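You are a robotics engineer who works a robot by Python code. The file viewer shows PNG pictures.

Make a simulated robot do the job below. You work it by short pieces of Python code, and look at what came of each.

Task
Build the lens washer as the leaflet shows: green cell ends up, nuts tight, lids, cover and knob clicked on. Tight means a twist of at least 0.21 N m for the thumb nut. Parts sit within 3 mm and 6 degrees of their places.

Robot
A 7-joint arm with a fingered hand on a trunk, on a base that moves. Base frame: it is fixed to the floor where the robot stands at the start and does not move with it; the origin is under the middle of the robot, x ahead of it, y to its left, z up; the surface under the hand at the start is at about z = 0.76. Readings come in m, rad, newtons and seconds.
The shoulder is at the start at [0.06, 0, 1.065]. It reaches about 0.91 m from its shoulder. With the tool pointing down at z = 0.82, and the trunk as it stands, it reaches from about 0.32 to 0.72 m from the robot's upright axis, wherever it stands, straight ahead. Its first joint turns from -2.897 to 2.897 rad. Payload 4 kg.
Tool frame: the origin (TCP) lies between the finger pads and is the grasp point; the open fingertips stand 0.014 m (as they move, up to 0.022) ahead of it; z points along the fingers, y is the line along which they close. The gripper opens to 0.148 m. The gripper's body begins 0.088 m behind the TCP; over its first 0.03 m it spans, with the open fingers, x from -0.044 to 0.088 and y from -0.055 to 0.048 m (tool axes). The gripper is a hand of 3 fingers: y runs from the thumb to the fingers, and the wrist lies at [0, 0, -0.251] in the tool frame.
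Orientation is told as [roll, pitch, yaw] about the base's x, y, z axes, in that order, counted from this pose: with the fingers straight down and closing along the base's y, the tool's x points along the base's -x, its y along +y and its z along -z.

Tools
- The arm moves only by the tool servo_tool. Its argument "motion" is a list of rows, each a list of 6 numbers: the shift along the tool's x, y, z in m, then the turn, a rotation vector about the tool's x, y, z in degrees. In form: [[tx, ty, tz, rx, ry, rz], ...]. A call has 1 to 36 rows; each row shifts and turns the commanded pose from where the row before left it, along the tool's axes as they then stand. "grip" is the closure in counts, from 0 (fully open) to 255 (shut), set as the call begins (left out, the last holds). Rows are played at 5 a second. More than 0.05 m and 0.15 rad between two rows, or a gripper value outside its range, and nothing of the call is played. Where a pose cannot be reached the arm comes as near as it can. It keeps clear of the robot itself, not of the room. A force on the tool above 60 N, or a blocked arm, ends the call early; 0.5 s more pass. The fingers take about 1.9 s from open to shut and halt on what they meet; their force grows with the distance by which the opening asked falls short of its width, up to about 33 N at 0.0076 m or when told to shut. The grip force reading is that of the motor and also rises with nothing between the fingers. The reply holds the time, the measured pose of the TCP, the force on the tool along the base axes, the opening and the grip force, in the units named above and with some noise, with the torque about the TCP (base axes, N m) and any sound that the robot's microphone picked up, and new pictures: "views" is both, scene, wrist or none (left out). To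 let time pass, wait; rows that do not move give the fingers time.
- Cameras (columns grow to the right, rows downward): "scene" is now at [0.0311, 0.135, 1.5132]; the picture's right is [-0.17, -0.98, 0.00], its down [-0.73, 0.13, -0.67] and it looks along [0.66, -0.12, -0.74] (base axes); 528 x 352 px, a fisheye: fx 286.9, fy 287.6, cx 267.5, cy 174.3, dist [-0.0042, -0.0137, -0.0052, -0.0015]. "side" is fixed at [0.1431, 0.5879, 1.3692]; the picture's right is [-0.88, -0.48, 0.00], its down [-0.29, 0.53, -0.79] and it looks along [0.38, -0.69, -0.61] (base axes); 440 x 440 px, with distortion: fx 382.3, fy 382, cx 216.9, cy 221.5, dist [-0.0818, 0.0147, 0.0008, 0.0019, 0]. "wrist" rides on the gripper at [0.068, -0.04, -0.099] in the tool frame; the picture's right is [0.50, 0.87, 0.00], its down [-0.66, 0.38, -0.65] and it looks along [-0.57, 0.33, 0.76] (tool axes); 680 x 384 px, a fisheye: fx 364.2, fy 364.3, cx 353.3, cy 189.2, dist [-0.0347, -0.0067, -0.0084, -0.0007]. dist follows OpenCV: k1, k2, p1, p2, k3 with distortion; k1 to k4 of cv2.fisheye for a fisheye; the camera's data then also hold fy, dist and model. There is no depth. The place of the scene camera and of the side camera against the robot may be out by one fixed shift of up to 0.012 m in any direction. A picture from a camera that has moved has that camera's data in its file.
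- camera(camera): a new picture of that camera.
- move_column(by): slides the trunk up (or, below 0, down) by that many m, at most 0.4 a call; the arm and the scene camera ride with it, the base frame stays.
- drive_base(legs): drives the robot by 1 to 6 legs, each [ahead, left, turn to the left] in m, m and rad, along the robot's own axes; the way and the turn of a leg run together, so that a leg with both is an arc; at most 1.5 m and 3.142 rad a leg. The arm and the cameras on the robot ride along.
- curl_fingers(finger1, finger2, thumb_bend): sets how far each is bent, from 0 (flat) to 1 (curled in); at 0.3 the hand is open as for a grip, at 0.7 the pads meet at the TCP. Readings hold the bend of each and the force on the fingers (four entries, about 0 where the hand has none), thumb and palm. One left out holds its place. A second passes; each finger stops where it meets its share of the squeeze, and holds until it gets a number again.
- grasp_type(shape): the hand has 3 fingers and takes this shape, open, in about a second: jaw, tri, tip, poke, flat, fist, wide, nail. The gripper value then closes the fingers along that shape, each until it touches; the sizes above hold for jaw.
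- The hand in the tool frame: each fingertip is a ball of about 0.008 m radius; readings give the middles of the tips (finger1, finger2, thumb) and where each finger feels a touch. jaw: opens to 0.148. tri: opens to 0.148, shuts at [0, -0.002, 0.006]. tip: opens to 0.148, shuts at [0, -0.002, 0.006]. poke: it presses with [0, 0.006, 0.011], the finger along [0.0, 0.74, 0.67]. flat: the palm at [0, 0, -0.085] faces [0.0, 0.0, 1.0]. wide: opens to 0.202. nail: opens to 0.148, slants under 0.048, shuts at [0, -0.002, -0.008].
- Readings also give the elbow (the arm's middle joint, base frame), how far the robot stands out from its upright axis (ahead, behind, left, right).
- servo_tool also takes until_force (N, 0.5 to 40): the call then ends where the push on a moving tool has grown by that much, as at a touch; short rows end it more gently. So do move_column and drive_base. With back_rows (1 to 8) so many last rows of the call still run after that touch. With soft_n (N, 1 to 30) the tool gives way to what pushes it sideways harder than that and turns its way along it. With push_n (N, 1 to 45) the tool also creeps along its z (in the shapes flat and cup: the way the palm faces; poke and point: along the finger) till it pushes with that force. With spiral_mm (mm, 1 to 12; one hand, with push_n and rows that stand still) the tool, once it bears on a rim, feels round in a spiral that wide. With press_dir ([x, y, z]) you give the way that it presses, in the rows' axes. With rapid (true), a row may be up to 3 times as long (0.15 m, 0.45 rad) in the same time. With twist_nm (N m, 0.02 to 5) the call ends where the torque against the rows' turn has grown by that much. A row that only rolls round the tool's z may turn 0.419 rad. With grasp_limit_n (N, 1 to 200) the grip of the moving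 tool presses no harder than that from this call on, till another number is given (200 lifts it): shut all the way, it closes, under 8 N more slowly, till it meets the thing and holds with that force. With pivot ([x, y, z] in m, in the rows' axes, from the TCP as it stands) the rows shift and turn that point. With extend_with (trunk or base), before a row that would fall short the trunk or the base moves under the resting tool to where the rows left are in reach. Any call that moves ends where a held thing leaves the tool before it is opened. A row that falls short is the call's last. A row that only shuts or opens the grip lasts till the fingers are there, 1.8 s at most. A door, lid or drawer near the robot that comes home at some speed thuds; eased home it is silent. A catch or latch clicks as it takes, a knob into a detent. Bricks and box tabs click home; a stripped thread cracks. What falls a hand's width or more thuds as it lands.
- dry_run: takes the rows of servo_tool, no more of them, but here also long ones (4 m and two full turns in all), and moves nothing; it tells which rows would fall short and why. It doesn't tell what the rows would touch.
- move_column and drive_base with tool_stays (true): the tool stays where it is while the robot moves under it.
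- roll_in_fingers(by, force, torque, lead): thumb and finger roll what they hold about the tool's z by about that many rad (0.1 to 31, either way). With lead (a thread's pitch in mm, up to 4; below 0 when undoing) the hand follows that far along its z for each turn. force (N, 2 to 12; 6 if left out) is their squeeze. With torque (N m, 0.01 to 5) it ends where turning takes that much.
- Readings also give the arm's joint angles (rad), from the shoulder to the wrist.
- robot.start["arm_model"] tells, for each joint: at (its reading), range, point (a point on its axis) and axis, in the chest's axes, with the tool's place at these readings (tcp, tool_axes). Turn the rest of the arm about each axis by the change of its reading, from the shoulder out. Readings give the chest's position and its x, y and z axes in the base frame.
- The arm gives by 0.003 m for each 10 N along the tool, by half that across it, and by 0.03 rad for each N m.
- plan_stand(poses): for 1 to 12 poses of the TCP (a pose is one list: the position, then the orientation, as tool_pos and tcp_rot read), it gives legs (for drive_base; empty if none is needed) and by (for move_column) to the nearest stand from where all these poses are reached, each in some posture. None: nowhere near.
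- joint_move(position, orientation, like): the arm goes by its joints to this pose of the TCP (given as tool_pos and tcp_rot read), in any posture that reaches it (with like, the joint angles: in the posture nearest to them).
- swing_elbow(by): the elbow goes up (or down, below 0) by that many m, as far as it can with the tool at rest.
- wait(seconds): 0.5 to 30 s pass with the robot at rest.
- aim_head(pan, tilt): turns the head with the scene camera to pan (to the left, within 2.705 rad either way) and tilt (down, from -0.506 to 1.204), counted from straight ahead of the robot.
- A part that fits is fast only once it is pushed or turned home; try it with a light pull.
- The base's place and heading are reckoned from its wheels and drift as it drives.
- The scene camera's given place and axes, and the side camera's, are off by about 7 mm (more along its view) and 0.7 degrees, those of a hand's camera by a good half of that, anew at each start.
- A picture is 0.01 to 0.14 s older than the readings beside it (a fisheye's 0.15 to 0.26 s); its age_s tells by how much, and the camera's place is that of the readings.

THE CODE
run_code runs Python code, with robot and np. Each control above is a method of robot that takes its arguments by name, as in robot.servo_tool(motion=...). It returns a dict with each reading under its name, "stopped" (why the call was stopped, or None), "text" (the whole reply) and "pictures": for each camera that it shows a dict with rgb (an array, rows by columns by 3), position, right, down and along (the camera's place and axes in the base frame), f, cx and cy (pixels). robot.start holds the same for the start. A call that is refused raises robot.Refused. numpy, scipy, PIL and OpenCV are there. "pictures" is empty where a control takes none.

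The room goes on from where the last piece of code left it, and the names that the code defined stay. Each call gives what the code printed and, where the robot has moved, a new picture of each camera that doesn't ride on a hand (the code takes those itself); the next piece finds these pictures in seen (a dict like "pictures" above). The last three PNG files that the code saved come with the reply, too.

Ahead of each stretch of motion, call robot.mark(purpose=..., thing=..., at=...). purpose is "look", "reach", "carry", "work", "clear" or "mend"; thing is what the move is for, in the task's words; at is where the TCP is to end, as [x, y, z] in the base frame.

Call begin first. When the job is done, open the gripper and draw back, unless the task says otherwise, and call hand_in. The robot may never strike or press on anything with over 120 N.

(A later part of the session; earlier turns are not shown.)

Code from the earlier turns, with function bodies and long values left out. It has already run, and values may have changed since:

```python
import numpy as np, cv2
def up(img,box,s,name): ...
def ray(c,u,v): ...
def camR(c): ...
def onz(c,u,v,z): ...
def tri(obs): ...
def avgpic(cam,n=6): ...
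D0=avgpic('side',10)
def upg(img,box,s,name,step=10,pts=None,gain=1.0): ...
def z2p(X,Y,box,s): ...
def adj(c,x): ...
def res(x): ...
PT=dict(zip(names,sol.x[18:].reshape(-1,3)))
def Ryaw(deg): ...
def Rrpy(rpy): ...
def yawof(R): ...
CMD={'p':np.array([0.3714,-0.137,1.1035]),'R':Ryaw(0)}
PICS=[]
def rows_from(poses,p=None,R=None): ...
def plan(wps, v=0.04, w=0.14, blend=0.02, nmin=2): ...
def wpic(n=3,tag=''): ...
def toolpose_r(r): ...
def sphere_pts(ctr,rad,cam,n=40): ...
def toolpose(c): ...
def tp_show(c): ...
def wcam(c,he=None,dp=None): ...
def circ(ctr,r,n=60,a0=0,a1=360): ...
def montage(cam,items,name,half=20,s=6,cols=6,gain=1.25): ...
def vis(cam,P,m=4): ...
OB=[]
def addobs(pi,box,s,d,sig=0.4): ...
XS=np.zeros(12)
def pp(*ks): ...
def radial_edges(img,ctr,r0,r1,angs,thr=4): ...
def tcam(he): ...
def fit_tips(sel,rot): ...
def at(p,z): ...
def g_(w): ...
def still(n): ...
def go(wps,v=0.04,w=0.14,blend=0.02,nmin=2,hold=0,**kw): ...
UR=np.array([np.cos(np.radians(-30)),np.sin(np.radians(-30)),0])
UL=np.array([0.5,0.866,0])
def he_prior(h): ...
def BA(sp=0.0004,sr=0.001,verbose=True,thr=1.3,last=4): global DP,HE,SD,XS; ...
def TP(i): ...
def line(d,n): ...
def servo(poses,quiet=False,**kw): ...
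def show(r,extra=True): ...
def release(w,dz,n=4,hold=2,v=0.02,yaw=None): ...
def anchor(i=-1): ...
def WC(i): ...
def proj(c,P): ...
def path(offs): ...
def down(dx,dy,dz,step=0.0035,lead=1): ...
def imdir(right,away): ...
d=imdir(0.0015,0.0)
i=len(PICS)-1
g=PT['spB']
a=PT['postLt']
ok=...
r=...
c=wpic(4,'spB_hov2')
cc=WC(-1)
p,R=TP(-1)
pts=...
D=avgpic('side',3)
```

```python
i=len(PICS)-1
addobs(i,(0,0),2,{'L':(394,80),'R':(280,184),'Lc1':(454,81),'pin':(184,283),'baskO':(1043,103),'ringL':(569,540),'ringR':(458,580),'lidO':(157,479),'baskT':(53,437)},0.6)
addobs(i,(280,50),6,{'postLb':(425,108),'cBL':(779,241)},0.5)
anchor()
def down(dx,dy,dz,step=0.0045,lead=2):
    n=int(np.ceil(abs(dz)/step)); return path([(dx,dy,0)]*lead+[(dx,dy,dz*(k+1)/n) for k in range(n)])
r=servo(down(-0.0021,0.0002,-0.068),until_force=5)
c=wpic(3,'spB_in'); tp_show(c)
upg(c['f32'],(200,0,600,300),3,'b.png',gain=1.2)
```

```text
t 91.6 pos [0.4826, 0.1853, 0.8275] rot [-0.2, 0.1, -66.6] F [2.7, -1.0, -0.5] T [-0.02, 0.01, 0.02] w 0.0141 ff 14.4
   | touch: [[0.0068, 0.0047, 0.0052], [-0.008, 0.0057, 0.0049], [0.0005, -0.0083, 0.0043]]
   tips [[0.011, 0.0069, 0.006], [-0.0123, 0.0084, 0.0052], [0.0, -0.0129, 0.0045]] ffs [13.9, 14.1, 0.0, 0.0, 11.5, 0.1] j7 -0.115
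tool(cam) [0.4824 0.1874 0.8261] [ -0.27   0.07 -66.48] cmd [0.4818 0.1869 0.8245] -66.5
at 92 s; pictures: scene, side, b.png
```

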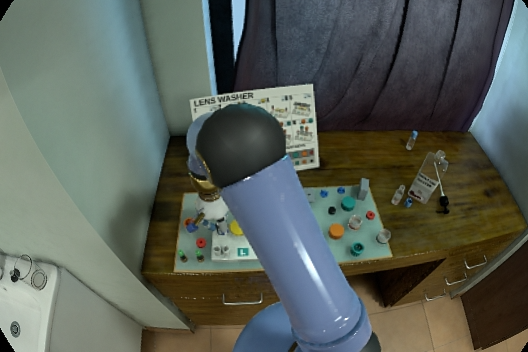

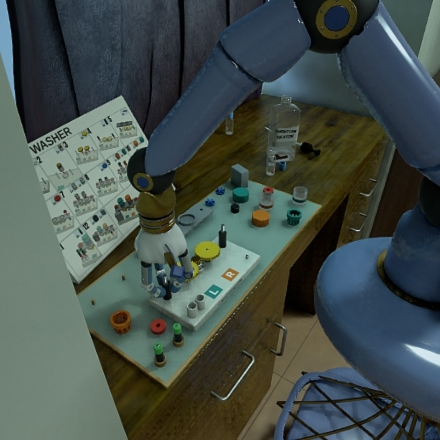

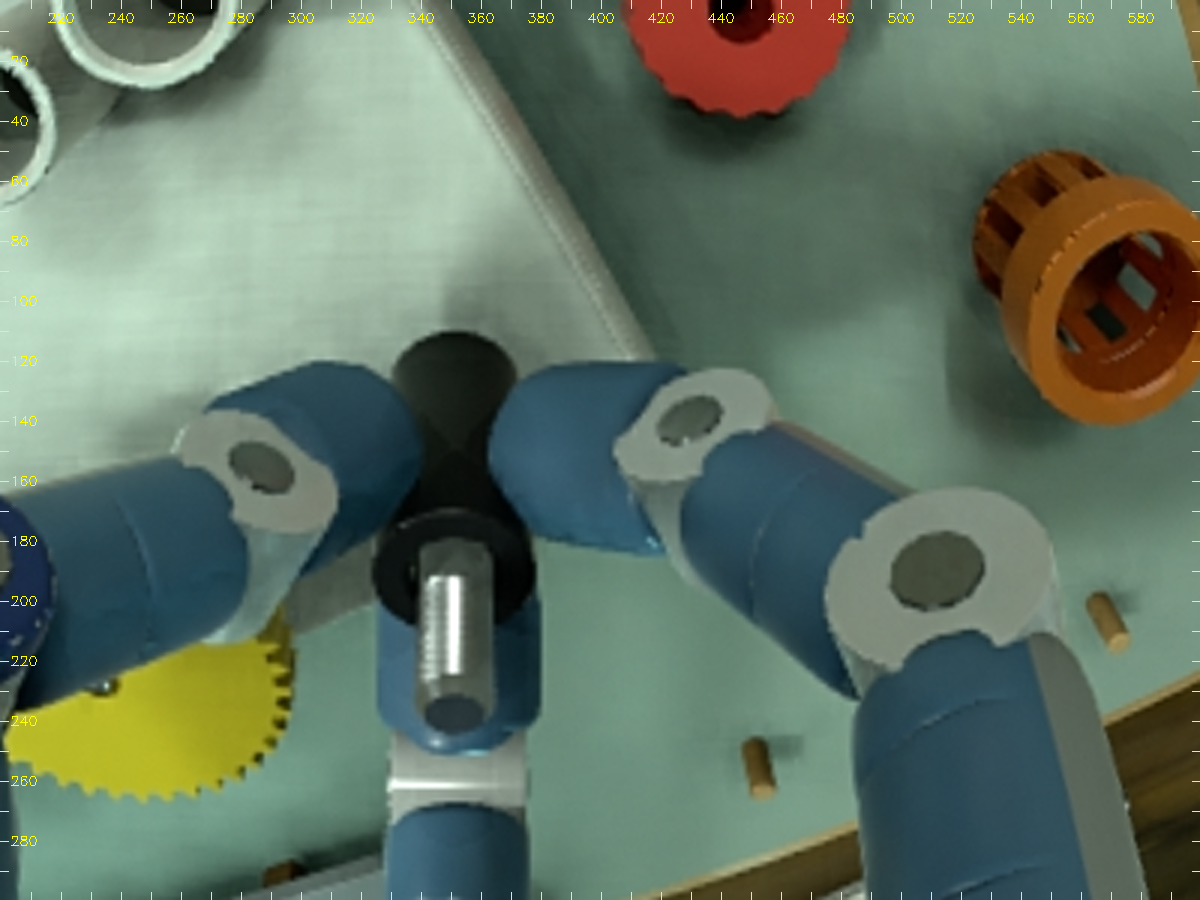

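```python
BA(sp=0.0007,sr=0.0025,last=1); pp('deckhL','deckhR','ringL','ringR','postLt','postRt','L','pin','tubeA','tubeB')
dL,dR=PT['deckhL'],PT['deckhR']; dc=(dL+dR)/2; du=(dL-dR); print(np.linalg.norm(du),np.degrees(np.arctan2(du[1],du[0]))); du/=np.linalg.norm(du); dv=np.array([du[1],-du[0],0])
pu=PT['postLt']-PT['postRt']; print(np.linalg.norm(pu),np.degrees(np.arctan2(pu[1],pu[0])))
def dk(i,X,Y,box,s,z=None):
    q=onz(WC(i),*z2p(X,Y,box,s),dc[2] if z is None else z)-dc; return np.round([q@du,q@dv],4)
print('near right',dk(2,718,510,(0,0),6),'near left',dk(2,378,1108,(400,0),5),'far right',dk(17,750,411,(0,0),2),'far left',dk(12,500,522,(0,0),2))
for z in (0.783,0.784,0.785,0.786): print('bottom corner',z,dk(2,742,483,(0,0),6,z))
print('blocks',dk(2,1112,605,(0,0),6,0.772),dk(2,1203,635,(0,0),6,0.772),dk(2,25,928,(400,0),5,0.772),dk(2,92,950,(400,0),5,0.772))
for k in('ringL','ringR'): q=PT[k]-dc; print(k,np.round([q@du,q@dv,q[2]],4))
cc=WC(15)
pts=np.vstack([proj(cc,circ(PT['ringL'],0.0195)),proj(cc,circ(PT['ringL'],0.0225)),proj(cc,circ(dL,0.0045,20))])
upg(cc['f32'],(30,0,200,160),6,'a.png',gain=1.4,pts=pts)
```

```text
HE mm [-0.6   1.2   2.11] deg [ 0.01 -0.24 -0.14] sd [0.52 0.42 1.62] [0.08 0.1  0.1 ] rms 0.64
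 pic 21 spB_hov2 [ 0.48  0.61 -0.14] [ 0.06 -0.03 -0.17]
  res 5 impA [0.8 1.4]
  res 17 postRb [-1.6 -0.3]
  res 20 cov1 [0.1 1.9]
deckhL [0.6035 0.0822 0.7898] [0.7 0.6 1.8]
deckhR [ 0.5838 -0.1089  0.7898] [0.7 0.6 1.8]
ringL [0.5994 0.0238 0.7934] [0.7 0.6 1.9]
ringR [ 0.5905 -0.0504  0.7943] [0.9 0.7 1.9]
postLt [0.4835 0.1866 0.8555] [0.5 0.5 1.7]
postRt [ 0.4624 -0.0048  0.8554] [0.5 0.5 1.7]
L [0.4111 0.128  0.7936] [0.5 0.5 1.7]
pin [0.3957 0.007  0.8023] [0.6 0.7 1.8]
tubeA [0.4166 0.1976 0.8192] [0.6 0.7 1.8]
tubeB [0.4139 0.1738 0.8192] [0.6 0.7 1.8]
0.19210872721401304 84.13457638431261
0.19255338944090808 83.70396172536887
near right [-0.1115 -0.0281] near left [ 0.1128 -0.0272] far right [-0.1125  0.0215] far left [0.113  0.0257]
bottom corner 0.783 [-0.1129 -0.027 ]
bottom corner 0.784 [-0.1123 -0.0277]
bottom corner 0.785 [-0.1118 -0.0284]
bottom corner 0.786 [-0.1112 -0.0291]
blocks [-0.0753 -0.0206] [-0.0655 -0.021 ] [ 0.0657 -0.0202] [ 0.0753 -0.0209]
ringL [0.0376 0.0019 0.0036]
ringR [-0.0371  0.0006  0.0045]
at 92 s; pictures: a.png
```

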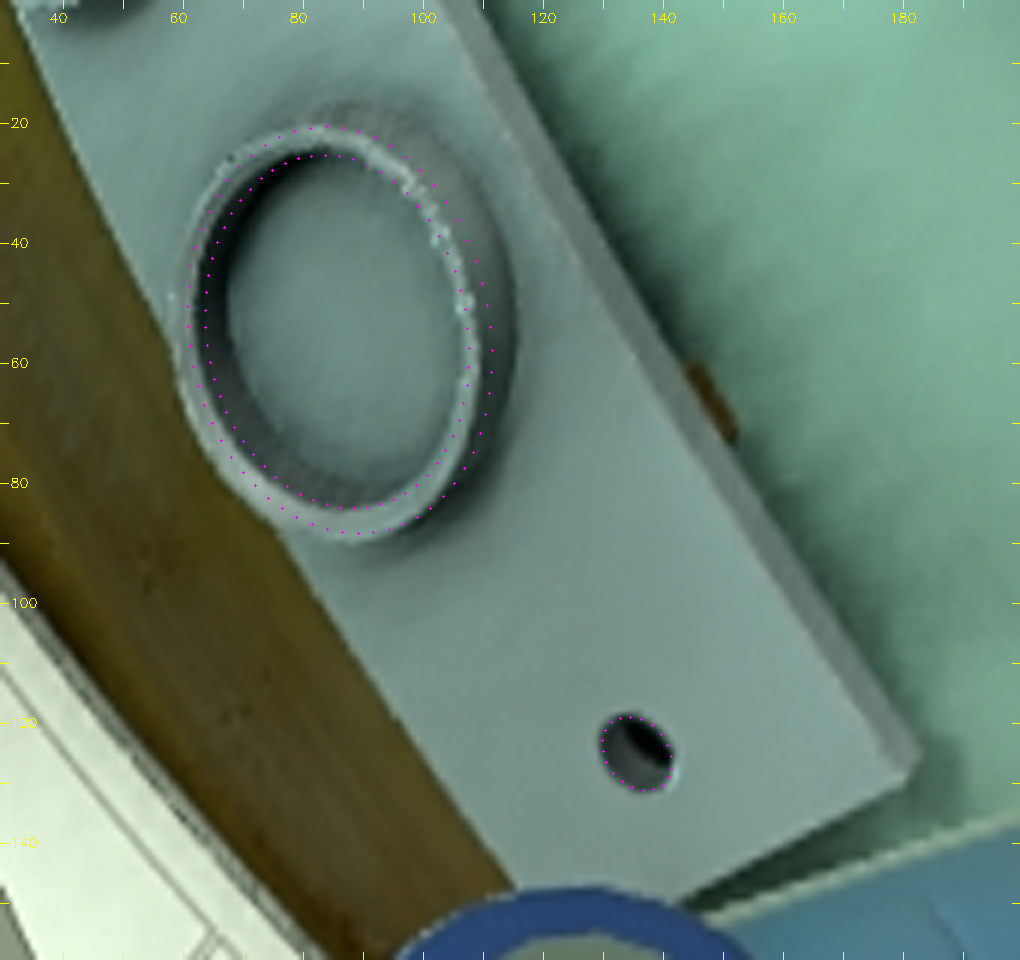

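```python
robot.mark(purpose='clear',thing='spacer',at=[0.482,0.187,0.885])
r=servo(path([(0.001,0,z) for z in (0,0,0,0.006,0.02,0.04,0.06)]),grip=g_(0.030))
gd=dc+dv*0.0113; yd=np.degrees(np.arctan2(du[1],du[0]))-180
robot.mark(purpose='reach',thing='deck',at=[float(gd[0]),float(gd[1]),0.7935])
r=go([((0.51,0.15,0.895),-72),((gd[0]-0.005,gd[1]+0.01,0.885),yd),((gd[0],gd[1],0.825),yd)],v=0.04,blend=0.03,hold=3,grip=g_(0.104))
c=wpic(3,'deck_hover'); tp_show(c)
cc=WC(-1)
def deckpts(dc,du,dv):
    t=np.linspace(-1,1,30)[:,None]
    return np.vstack([dc+du*0.112*t+dv*0.027,dc+du*0.112*t-dv*0.027,circ(dc-du*0.096,0.0047,12),circ(dc+du*0.096,0.0047,12),circ(dc+du*0.037+[0,0,0.006],0.0198,30),circ(dc-du*0.037+[0,0,0.006],0.0198,30)])
pts=np.vstack([proj(cc,deckpts(dc,du,dv))]+[proj(cc,PT[k])[None] for k in PT])
upg(c['f32'],(0,0,680,384),2,'a.png',gain=1.3,pts=pts,step=20)
upg(c['f32'],(130,0,500,260),4,'b.png',gain=1.3,pts=pts)
```

```text
t 94.3 pos [0.4836, 0.1871, 0.8859] rot [-0.2, 0.2, -66.5] F [-0.6, -0.4, 0.4] T [-0.02, 0.0, -0.02] w 0.0311 ff 0.0
   tips [[0.0201, 0.011, 0.0048], [-0.0206, 0.0119, 0.0066], [-0.0002, -0.0228, 0.0065]] ffs [0.0, 0.0, 0.0, 0.0, 0.0, 0.0] j7 -0.113
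t 97.0 pos [0.6048, -0.0147, 0.8255] rot [-0.2, -0.1, -96.3] F [0.1, 0.0, 0.6] T [0.0, 0.01, 0.05] w 0.1014 ff 0.1
   | mean force: [0.13, 0.14, 0.35]
   tips [[0.0524, 0.03, 0.0055], [-0.0507, 0.0297, 0.0056], [0.0005, -0.0593, 0.0064]] ffs [0.1, 0.0, 0.0, 0.0, 0.1, 0.1] j7 -0.108
tool(cam) [ 0.6041 -0.0142  0.8263] [ -0.14  -0.16 -96.2 ] cmd [ 0.6049 -0.0145  0.825 ] -95.87
at 97 s; pictures: scene, side, a.png, b.png
```

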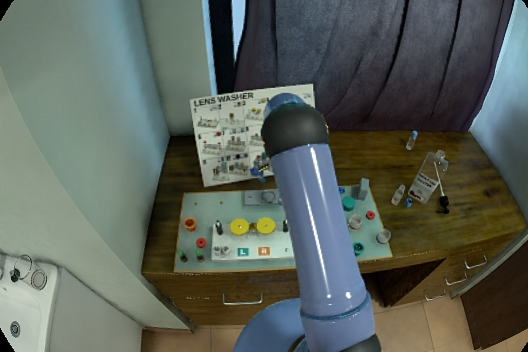

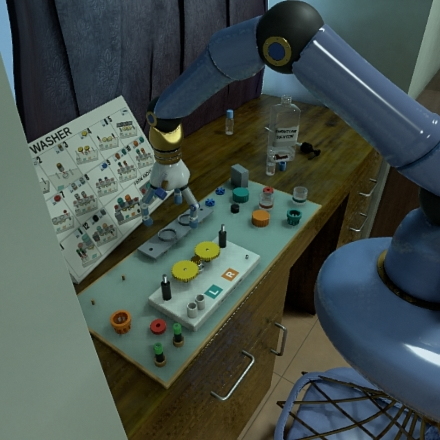

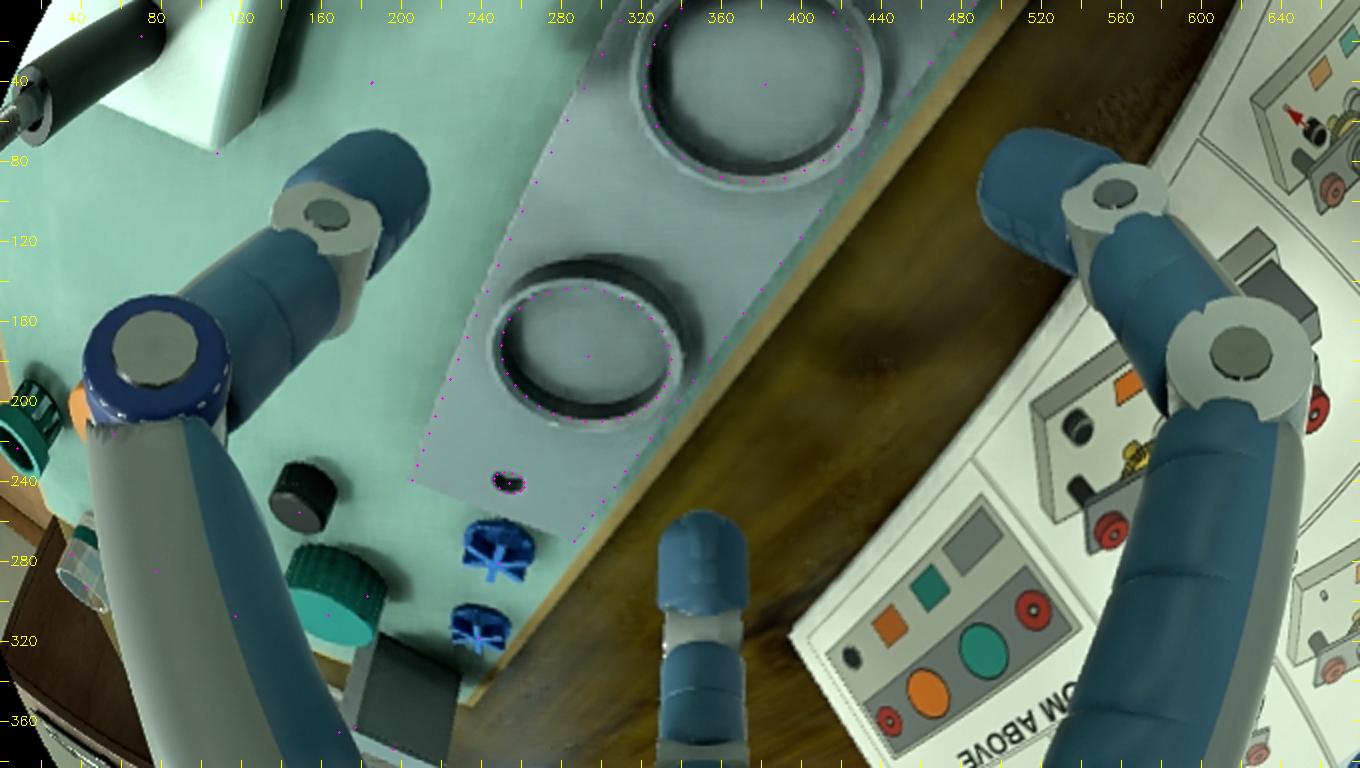

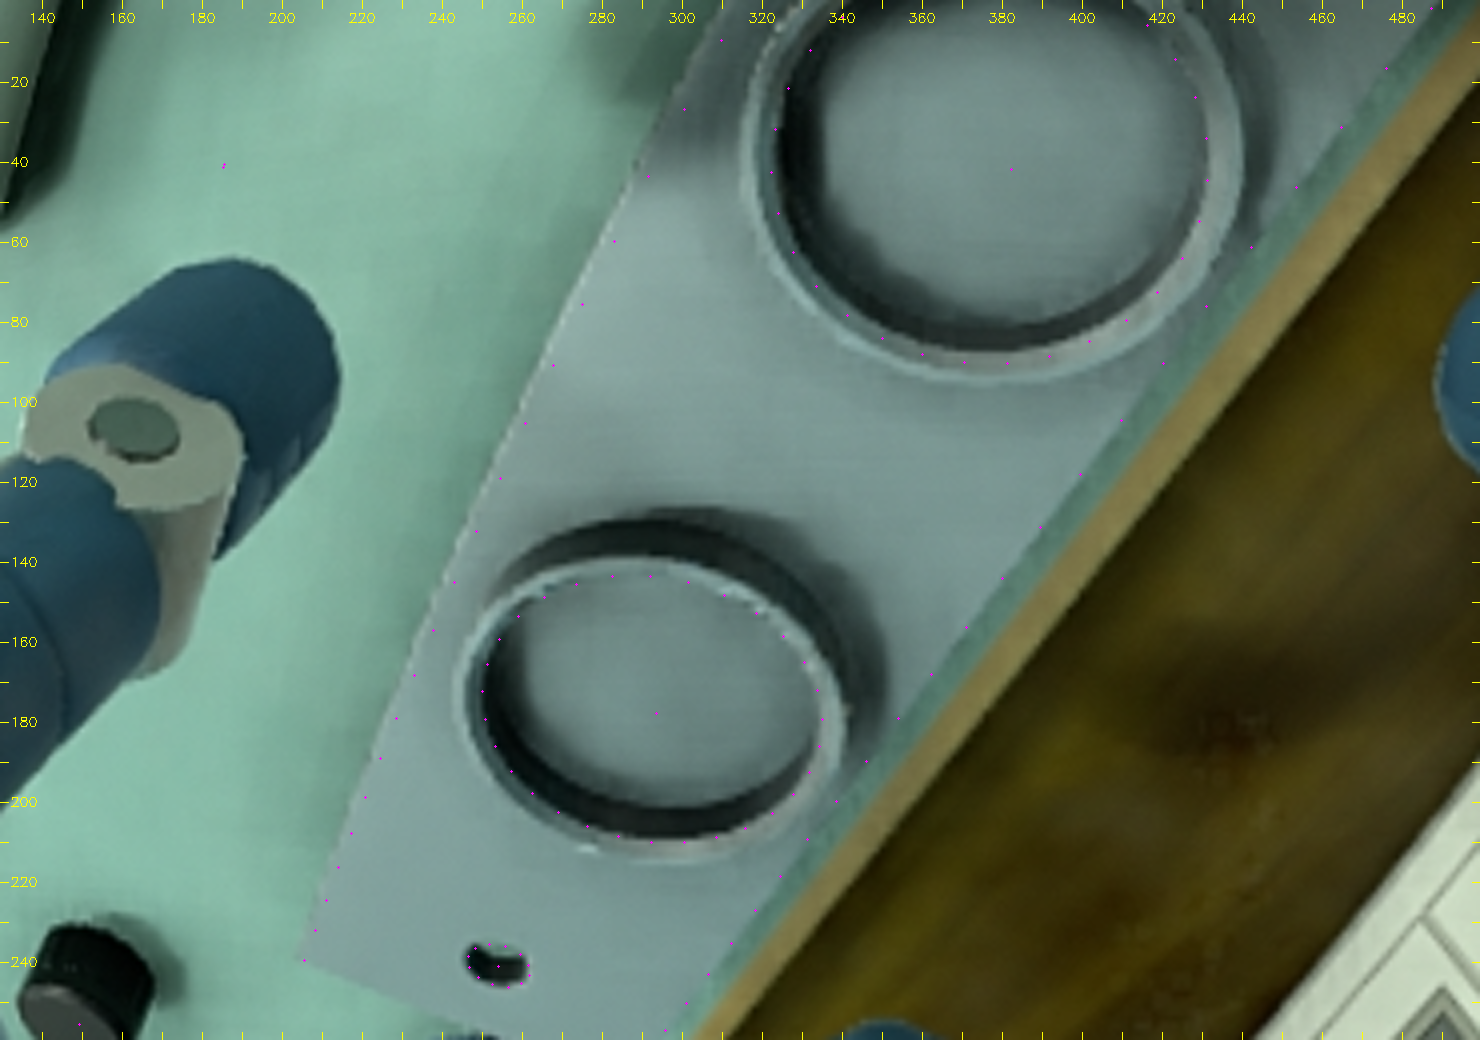

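```python
anchor()
r=go([((gd[0]-0.0007,gd[1],0.81),yd),((gd[0]-0.0007,gd[1],0.7935),yd)],v=0.012,blend=0.01,hold=1)
r=servo(still(4),grip=g_(0.045),grasp_limit_n=20)
c=wpic(3,'deck_grip'); tp_show(c)
cc=WC(-1)
pts=proj(cc,deckpts(dc,du,dv))
upg(c['f32'],(150,0,550,330),3,'a.png',gain=1.3,pts=pts,step=20)
D=avgpic('side',3); upg(D['f32'],(125,170,225,270),10,'c.png',gain=1.5)
```

```text
t 98.3 pos [0.6046, -0.0161, 0.7943] rot [-0.2, -0.1, -96.3] F [1.2, -0.3, 0.1] T [-0.03, -0.02, 0.03] w 0.1014 ff 0.1
   tips [[0.0524, 0.03, 0.0055], [-0.0507, 0.0297, 0.0056], [0.0005, -0.0593, 0.0064]] ffs [0.1, 0.1, 0.0, 0.0, 0.1, 0.0] j7 -0.117
t 100.3 pos [0.6054, -0.0166, 0.7975] rot [-0.2, -0.1, -96.3] F [1.0, -0.2, 6.9] T [0.08, 0.24, 0.0] w 0.0522 ff 20.7
   | mean force: [0.25, 0.03, 3.15]
   | touch: [[0.0086, 0.0103, 0.0089], [-0.0095, 0.0116, 0.0085], [-0.0005, -0.044, 0.013]]
   tips [[0.01, 0.0152, 0.0], [-0.0097, 0.015, -0.0008], [-0.0002, -0.0409, 0.0045]] ffs [9.5, 10.2, 0.0, 0.1, 25.0, 0.0] j7 -0.115
tool(cam) [ 0.604  -0.0153  0.7979] [-3.900e-01 -8.000e-02 -9.621e+01] cmd [ 0.6042 -0.0145  0.7935] -95.87
at 100 s; pictures: scene, side, a.png, c.png
```

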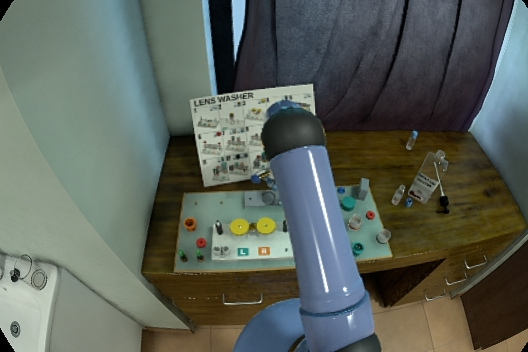

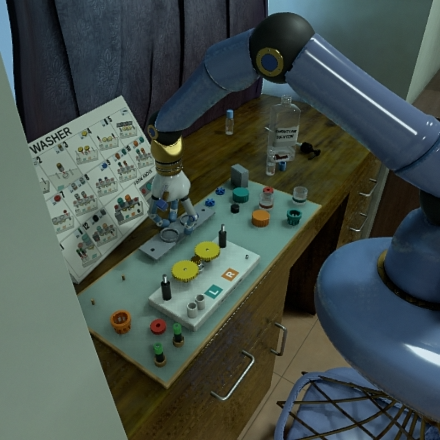

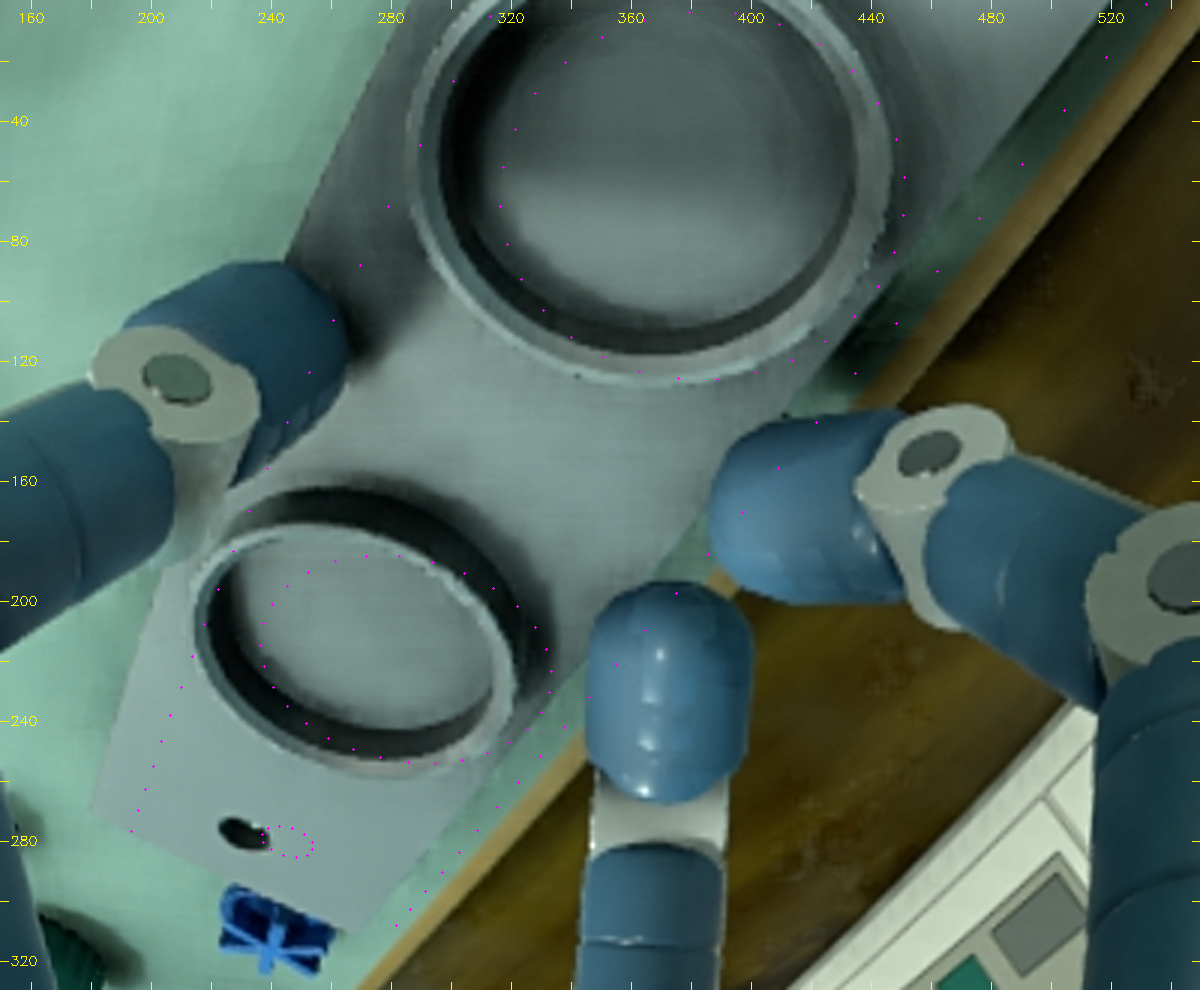

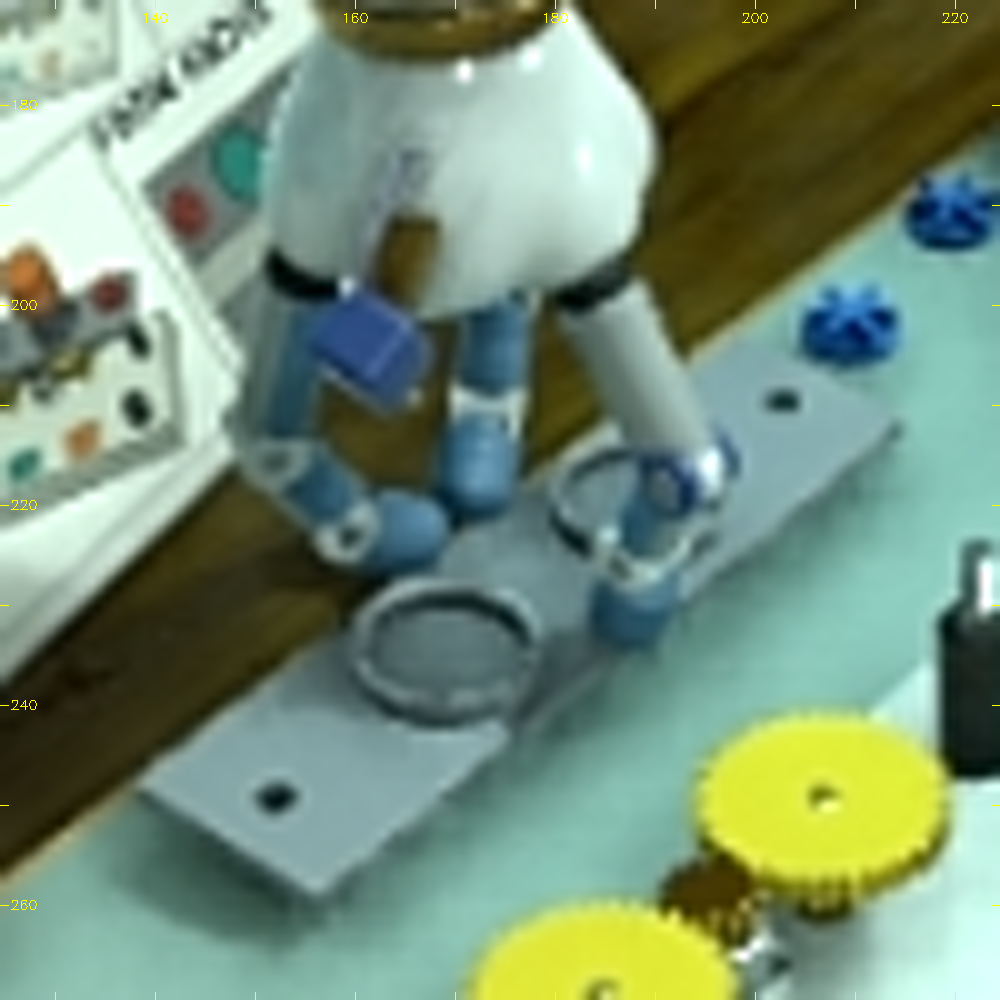

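```python
robot.mark(purpose='mend',thing='deck',at=[float(gd[0]-0.005),float(gd[1]),0.790])
r=servo(path([(0,0,0.005)]*5),grip=g_(0.100))
c=wpic(3,'deck_open'); tp_show(c)
def he_prior(h):
    a=h[:3]@UR; l=h[:3]@UL
    return np.r_[a/0.003,(l-0.0006)/0.0005,(h[2]-0.0047)/0.0003,h[3:]/0.004]
i=[k for k,q in enumerate(PICS) if q['tag']=='deck_hover'][0]
OB[:]=[o for o in OB if o[1] not in('ringL','ringR')]
addobs(i,(130,0),4,{'deckhR':(497,963)},0.5)
addobs(i,(0,0),2,{'impA':(496,563),'impB':(479,638),'knob':(297,512),'cBR':(216,151)},0.7)
BA(sp=0.0007,sr=0.0025,last=1); pp('deckhL','deckhR','postLt','postRt','L')
dL,dR=PT['deckhL'],PT['deckhR']; dc=(dL+dR)/2; du=(dL-dR); du/=np.linalg.norm(du); dv=np.array([du[1],-du[0],0])
cc=WC(-1)
pts=proj(cc,deckpts(dc-dv*0.005,du,dv))
upg(c['f32'],(150,0,550,330),3,'a.png',gain=1.3,pts=pts,step=20)
D=avgpic('side',3); DC=adj(D0,XS[6:]); upg(D['f32'],(125,170,225,270),10,'c.png',gain=1.5,pts=proj(DC,deckpts(dc-dv*0.005,du,dv)))
```

```text
t 101.5 pos [0.6052, -0.015, 0.798] rot [-0.1, -0.1, -96.1] F [0.0, 0.4, -0.1] T [0.0, 0.03, -0.01] w 0.0999 ff 0.1
   | mean force: [0.19, -0.06, 0.29]
   tips [[0.0504, 0.0292, 0.0057], [-0.0506, 0.0294, 0.0063], [-0.0001, -0.0575, 0.0067]] ffs [0.0, 0.1, 0.0, 0.0, 0.0, 0.0] j7 -0.115
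tool(cam) [ 0.6043 -0.0143  0.7989] [-1.300e-01 -7.000e-02 -9.627e+01] cmd [ 0.6042 -0.0145  0.7985] -95.87
HE mm [-0.67  1.32  4.7 ] deg [ 0.01 -0.22 -0.16] sd [0.45 0.38 0.3 ] [0.08 0.1  0.1 ] rms 0.64
 pic 23 deck_hover [ 0.25 -0.2  -0.07] [ 0.04 -0.02  0.03]
  res 5 impA [0.8 1.4]
  res 17 postRb [-1.5 -0.2]
  res 20 cov1 [0.1 1.9]
deckhL [0.6036 0.0824 0.787 ] [0.6 0.5 0.7]
deckhR [ 0.584  -0.1088  0.787 ] [0.5 0.5 0.6]
postLt [0.4835 0.1867 0.8529] [0.5 0.5 0.5]
postRt [ 0.4624 -0.0046  0.8529] [0.5 0.4 0.5]
L [0.4111 0.1281 0.7911] [0.5 0.5 0.6]
at 102 s; pictures: scene, side, a.png, c.png
```

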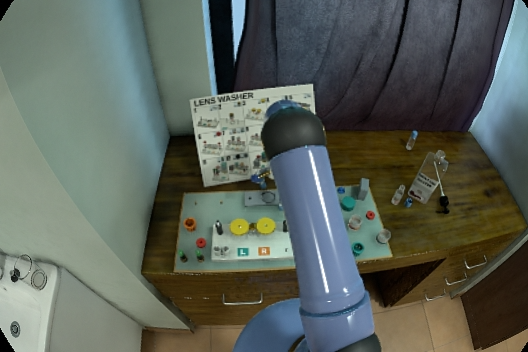

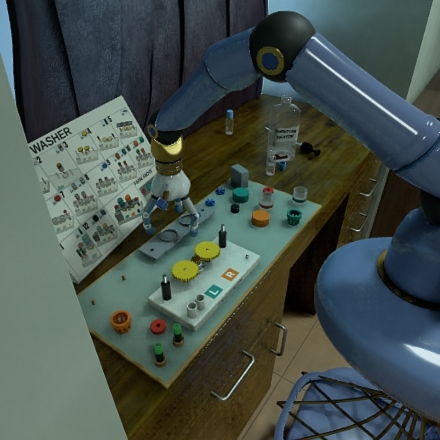

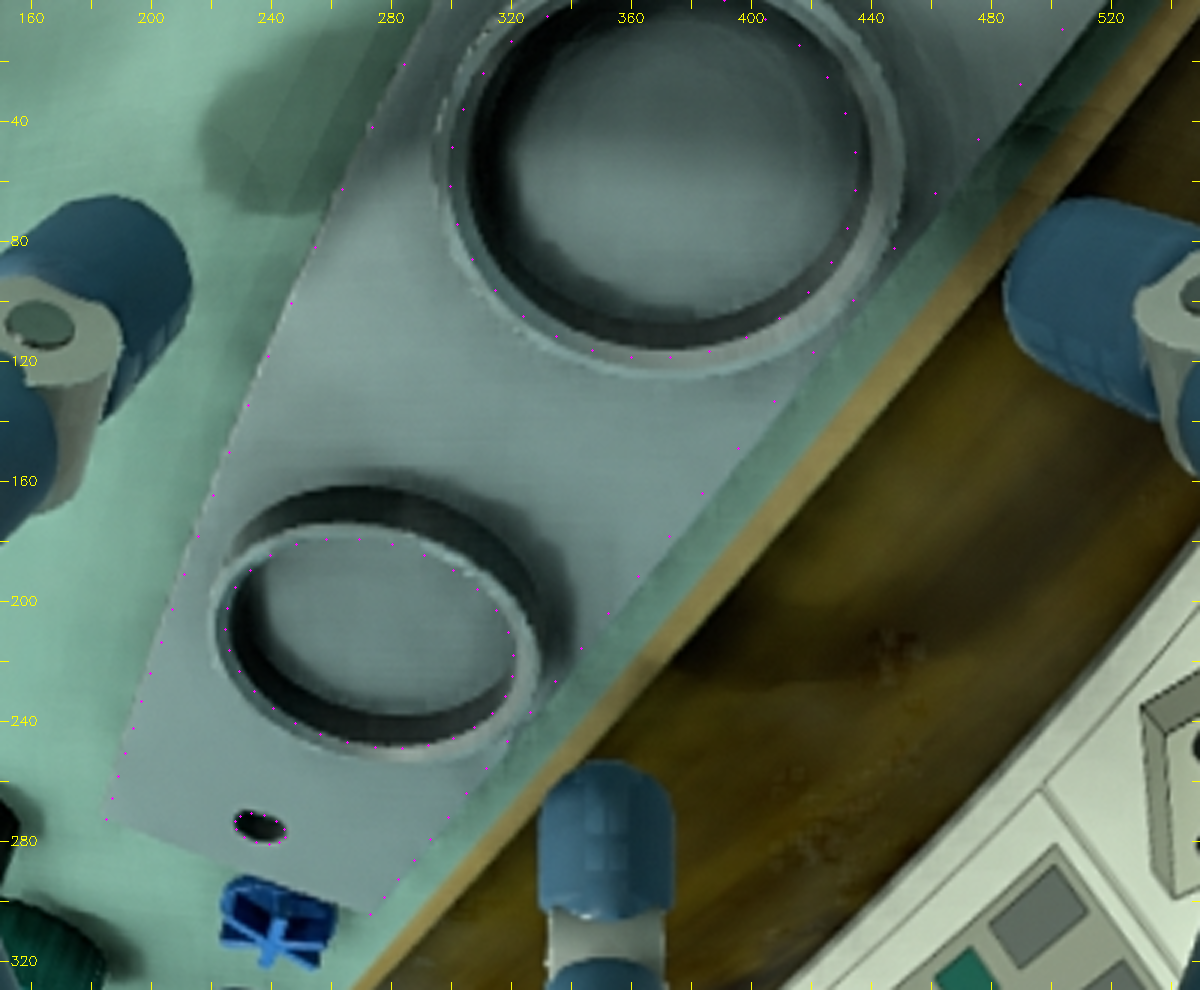

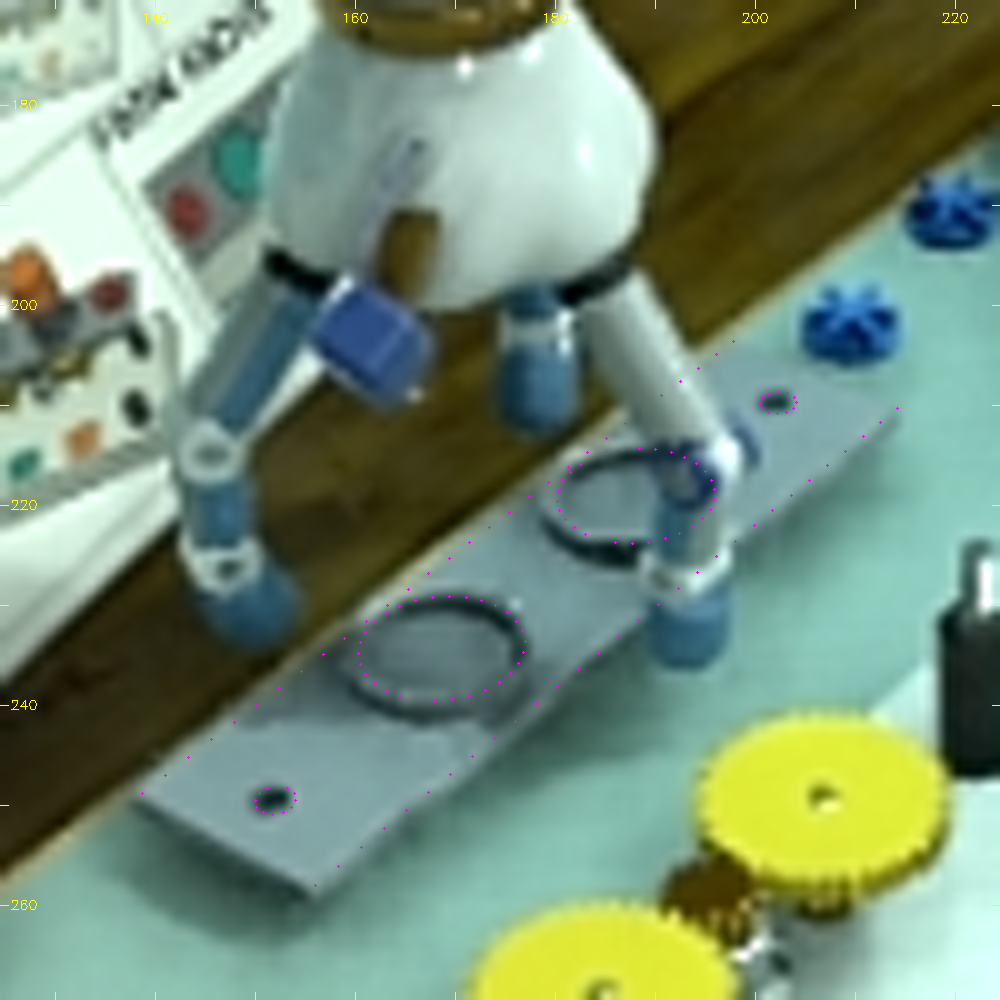

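```python
anchor()
dc2=dc-dv*0.0043; gd=dc2+dv*0.012
r=go([((gd[0],gd[1],0.789),yd)],v=0.005,hold=1,until_force=5)
r=servo(still(6),grip=g_(0.045),grasp_limit_n=9)
c=wpic(3,'deck_grip2'); tp_show(c)
cc=WC(-1)
pts=proj(cc,deckpts(dc2,du,dv))
upg(c['f32'],(150,0,550,330),3,'a.png',gain=1.3,pts=pts,step=20)
D=avgpic('side',3); DC=adj(D0,XS[6:]); upg(D['f32'],(125,170,225,270),10,'c.png',gain=1.5,pts=proj(DC,deckpts(dc2,du,dv)))
```

```text
t 102.8 pos [0.6016, -0.0162, 0.7884] rot [-0.1, -0.1, -96.1] F [-0.2, 0.4, 0.0] T [0.0, 0.0, 0.03] w 0.1 ff 0.0
   tips [[0.0504, 0.0292, 0.0057], [-0.0506, 0.0294, 0.0063], [-0.0001, -0.0575, 0.0067]] ffs [0.1, 0.0, 0.0, 0.1, 0.1, 0.1] j7 -0.119
t 104.7 pos [0.6016, -0.0162, 0.7885] rot [-0.1, -0.1, -96.1] F [0.1, -0.2, 0.3] T [0.0, -0.01, 0.02] w 0.0685 ff 8.9
   | mean force: [0.05, -0.17, 0.1]
   | touch: [[0.0294, 0.0135, 0.0052], [-0.0301, 0.0143, 0.0047], [-0.0004, -0.0426, 0.0061]]
   tips [[0.0295, 0.02, 0.0044], [-0.0298, 0.0201, 0.0049], [-0.0001, -0.0471, 0.0062]] ffs [6.2, 6.2, 0.0, 0.0, 12.2, 0.0] j7 -0.119
tool(cam) [ 0.6015 -0.015   0.7892] [ -0.11  -0.14 -96.27] cmd [ 0.6015 -0.0139  0.789 ] -95.87
at 105 s; pictures: scene, side, a.png, c.png
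```

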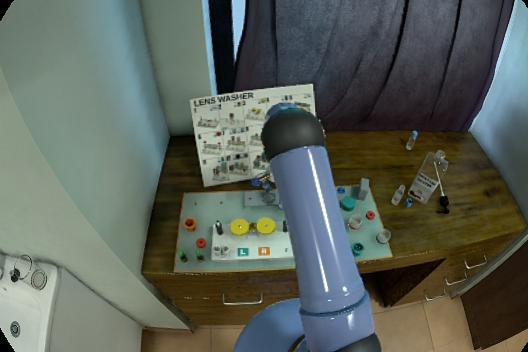

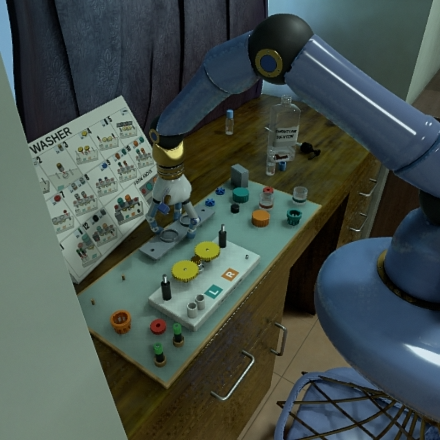

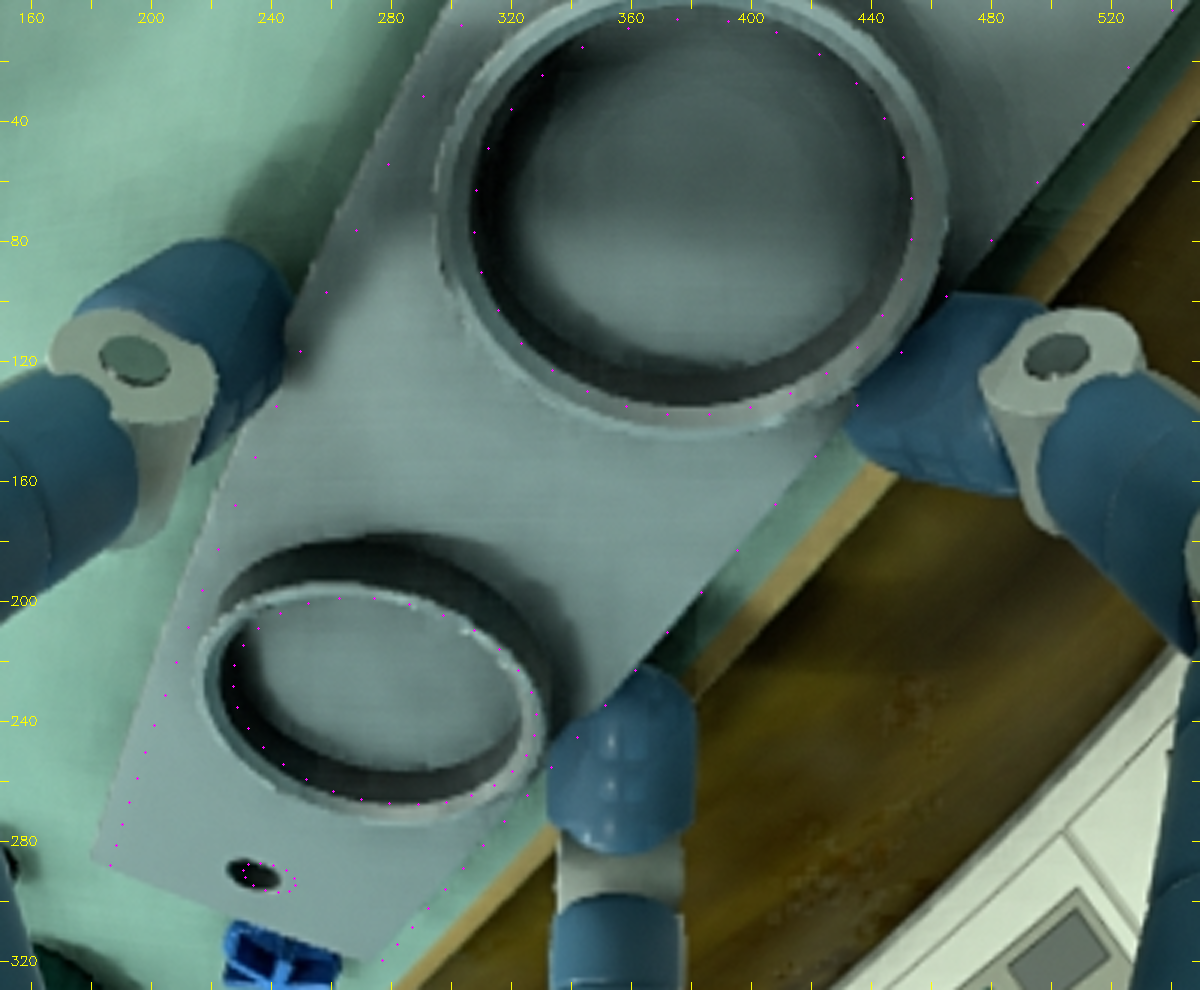

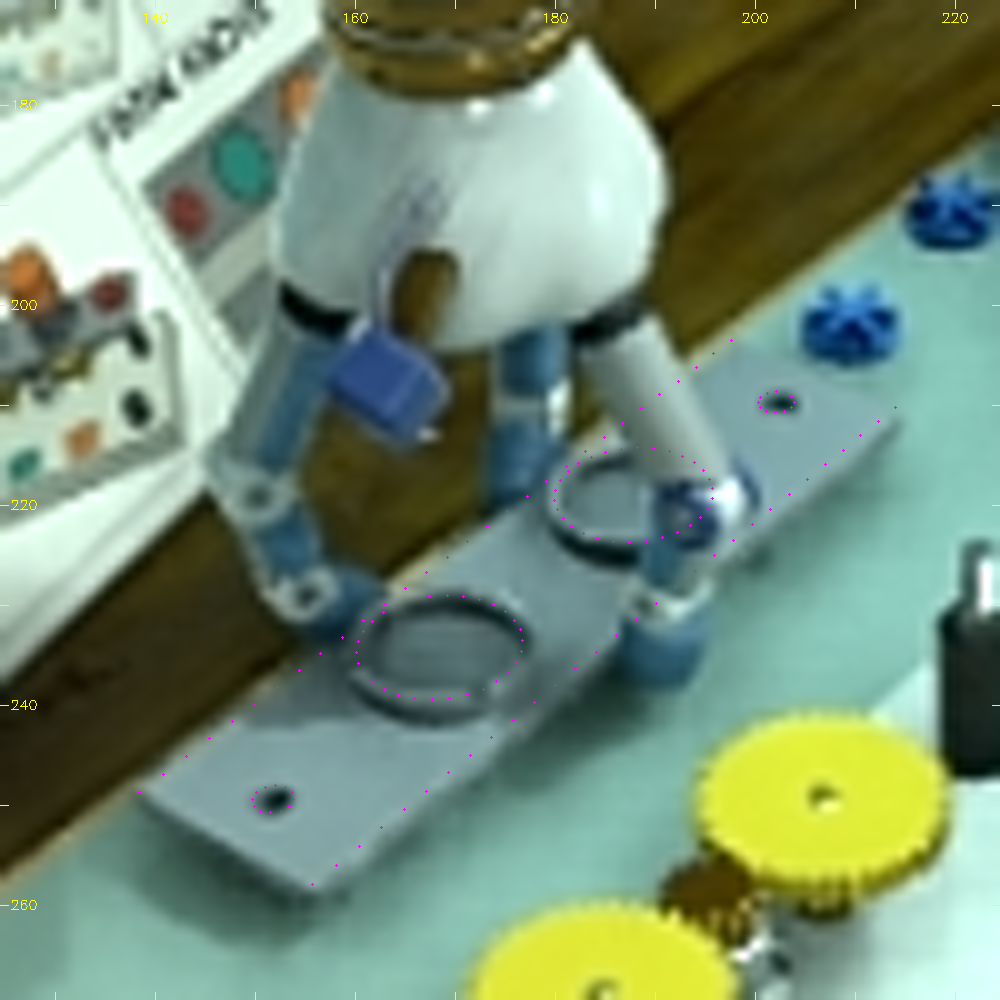

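```python
pc=(PT['postLt']+PT['postRt'])/2; pu=PT['postLt']-PT['postRt']; pu[2]=0; pu/=np.linalg.norm(pu); pv=np.array([pu[1],-pu[0],0])
t=pc+pv*0.0143
robot.mark(purpose='carry',thing='deck',at=[float(t[0]),float(t[1]),0.838])
p=CMD['p'].copy()
r=go([((p[0],p[1],0.885),yd),((t[0],t[1],0.885),yd-0.4),((t[0],t[1],0.867),yd-0.4)],v=0.022,blend=0.03,hold=3)
c=wpic(4,'deck_hov2'); tp_show(c)
cc=WC(-1); p,R=TP(-1)
pts=np.vstack([proj(cc,PT[k])[None] for k in PT])
upg(c['f32'],(0,0,680,384),2,'a.png',gain=1.3,pts=pts,step=20)
D=avgpic('side',4); upg(D['f32'],(135,195,255,305),10,'c.png',gain=1.5)
```

```text
t 108.3 pos [0.4879, 0.0868, 0.8681] rot [-0.1, -0.1, -96.1] F [-0.6, -0.7, -0.7] T [-0.01, -0.03, 0.0] w 0.0669 ff 9.1
   | mean force: [-0.19, -0.15, -0.66]
   | touch: [[0.0272, 0.0141, 0.0049], [-0.0269, 0.0142, 0.005], [-0.0004, -0.0417, 0.0065]]
   tips [[0.0268, 0.0198, 0.0043], [-0.0264, 0.0201, 0.003], [-0.0001, -0.0471, 0.0062]] ffs [5.2, 5.3, 0.0, 0.0, 10.4, 0.1] j7 0.11
tool(cam) [0.4879 0.0894 0.8688] [-1.70e-01 -8.00e-02 -9.62e+01] cmd [0.4871 0.0895 0.867 ] -96.27
at 108 s; pictures: scene, side, a.png, c.png
```

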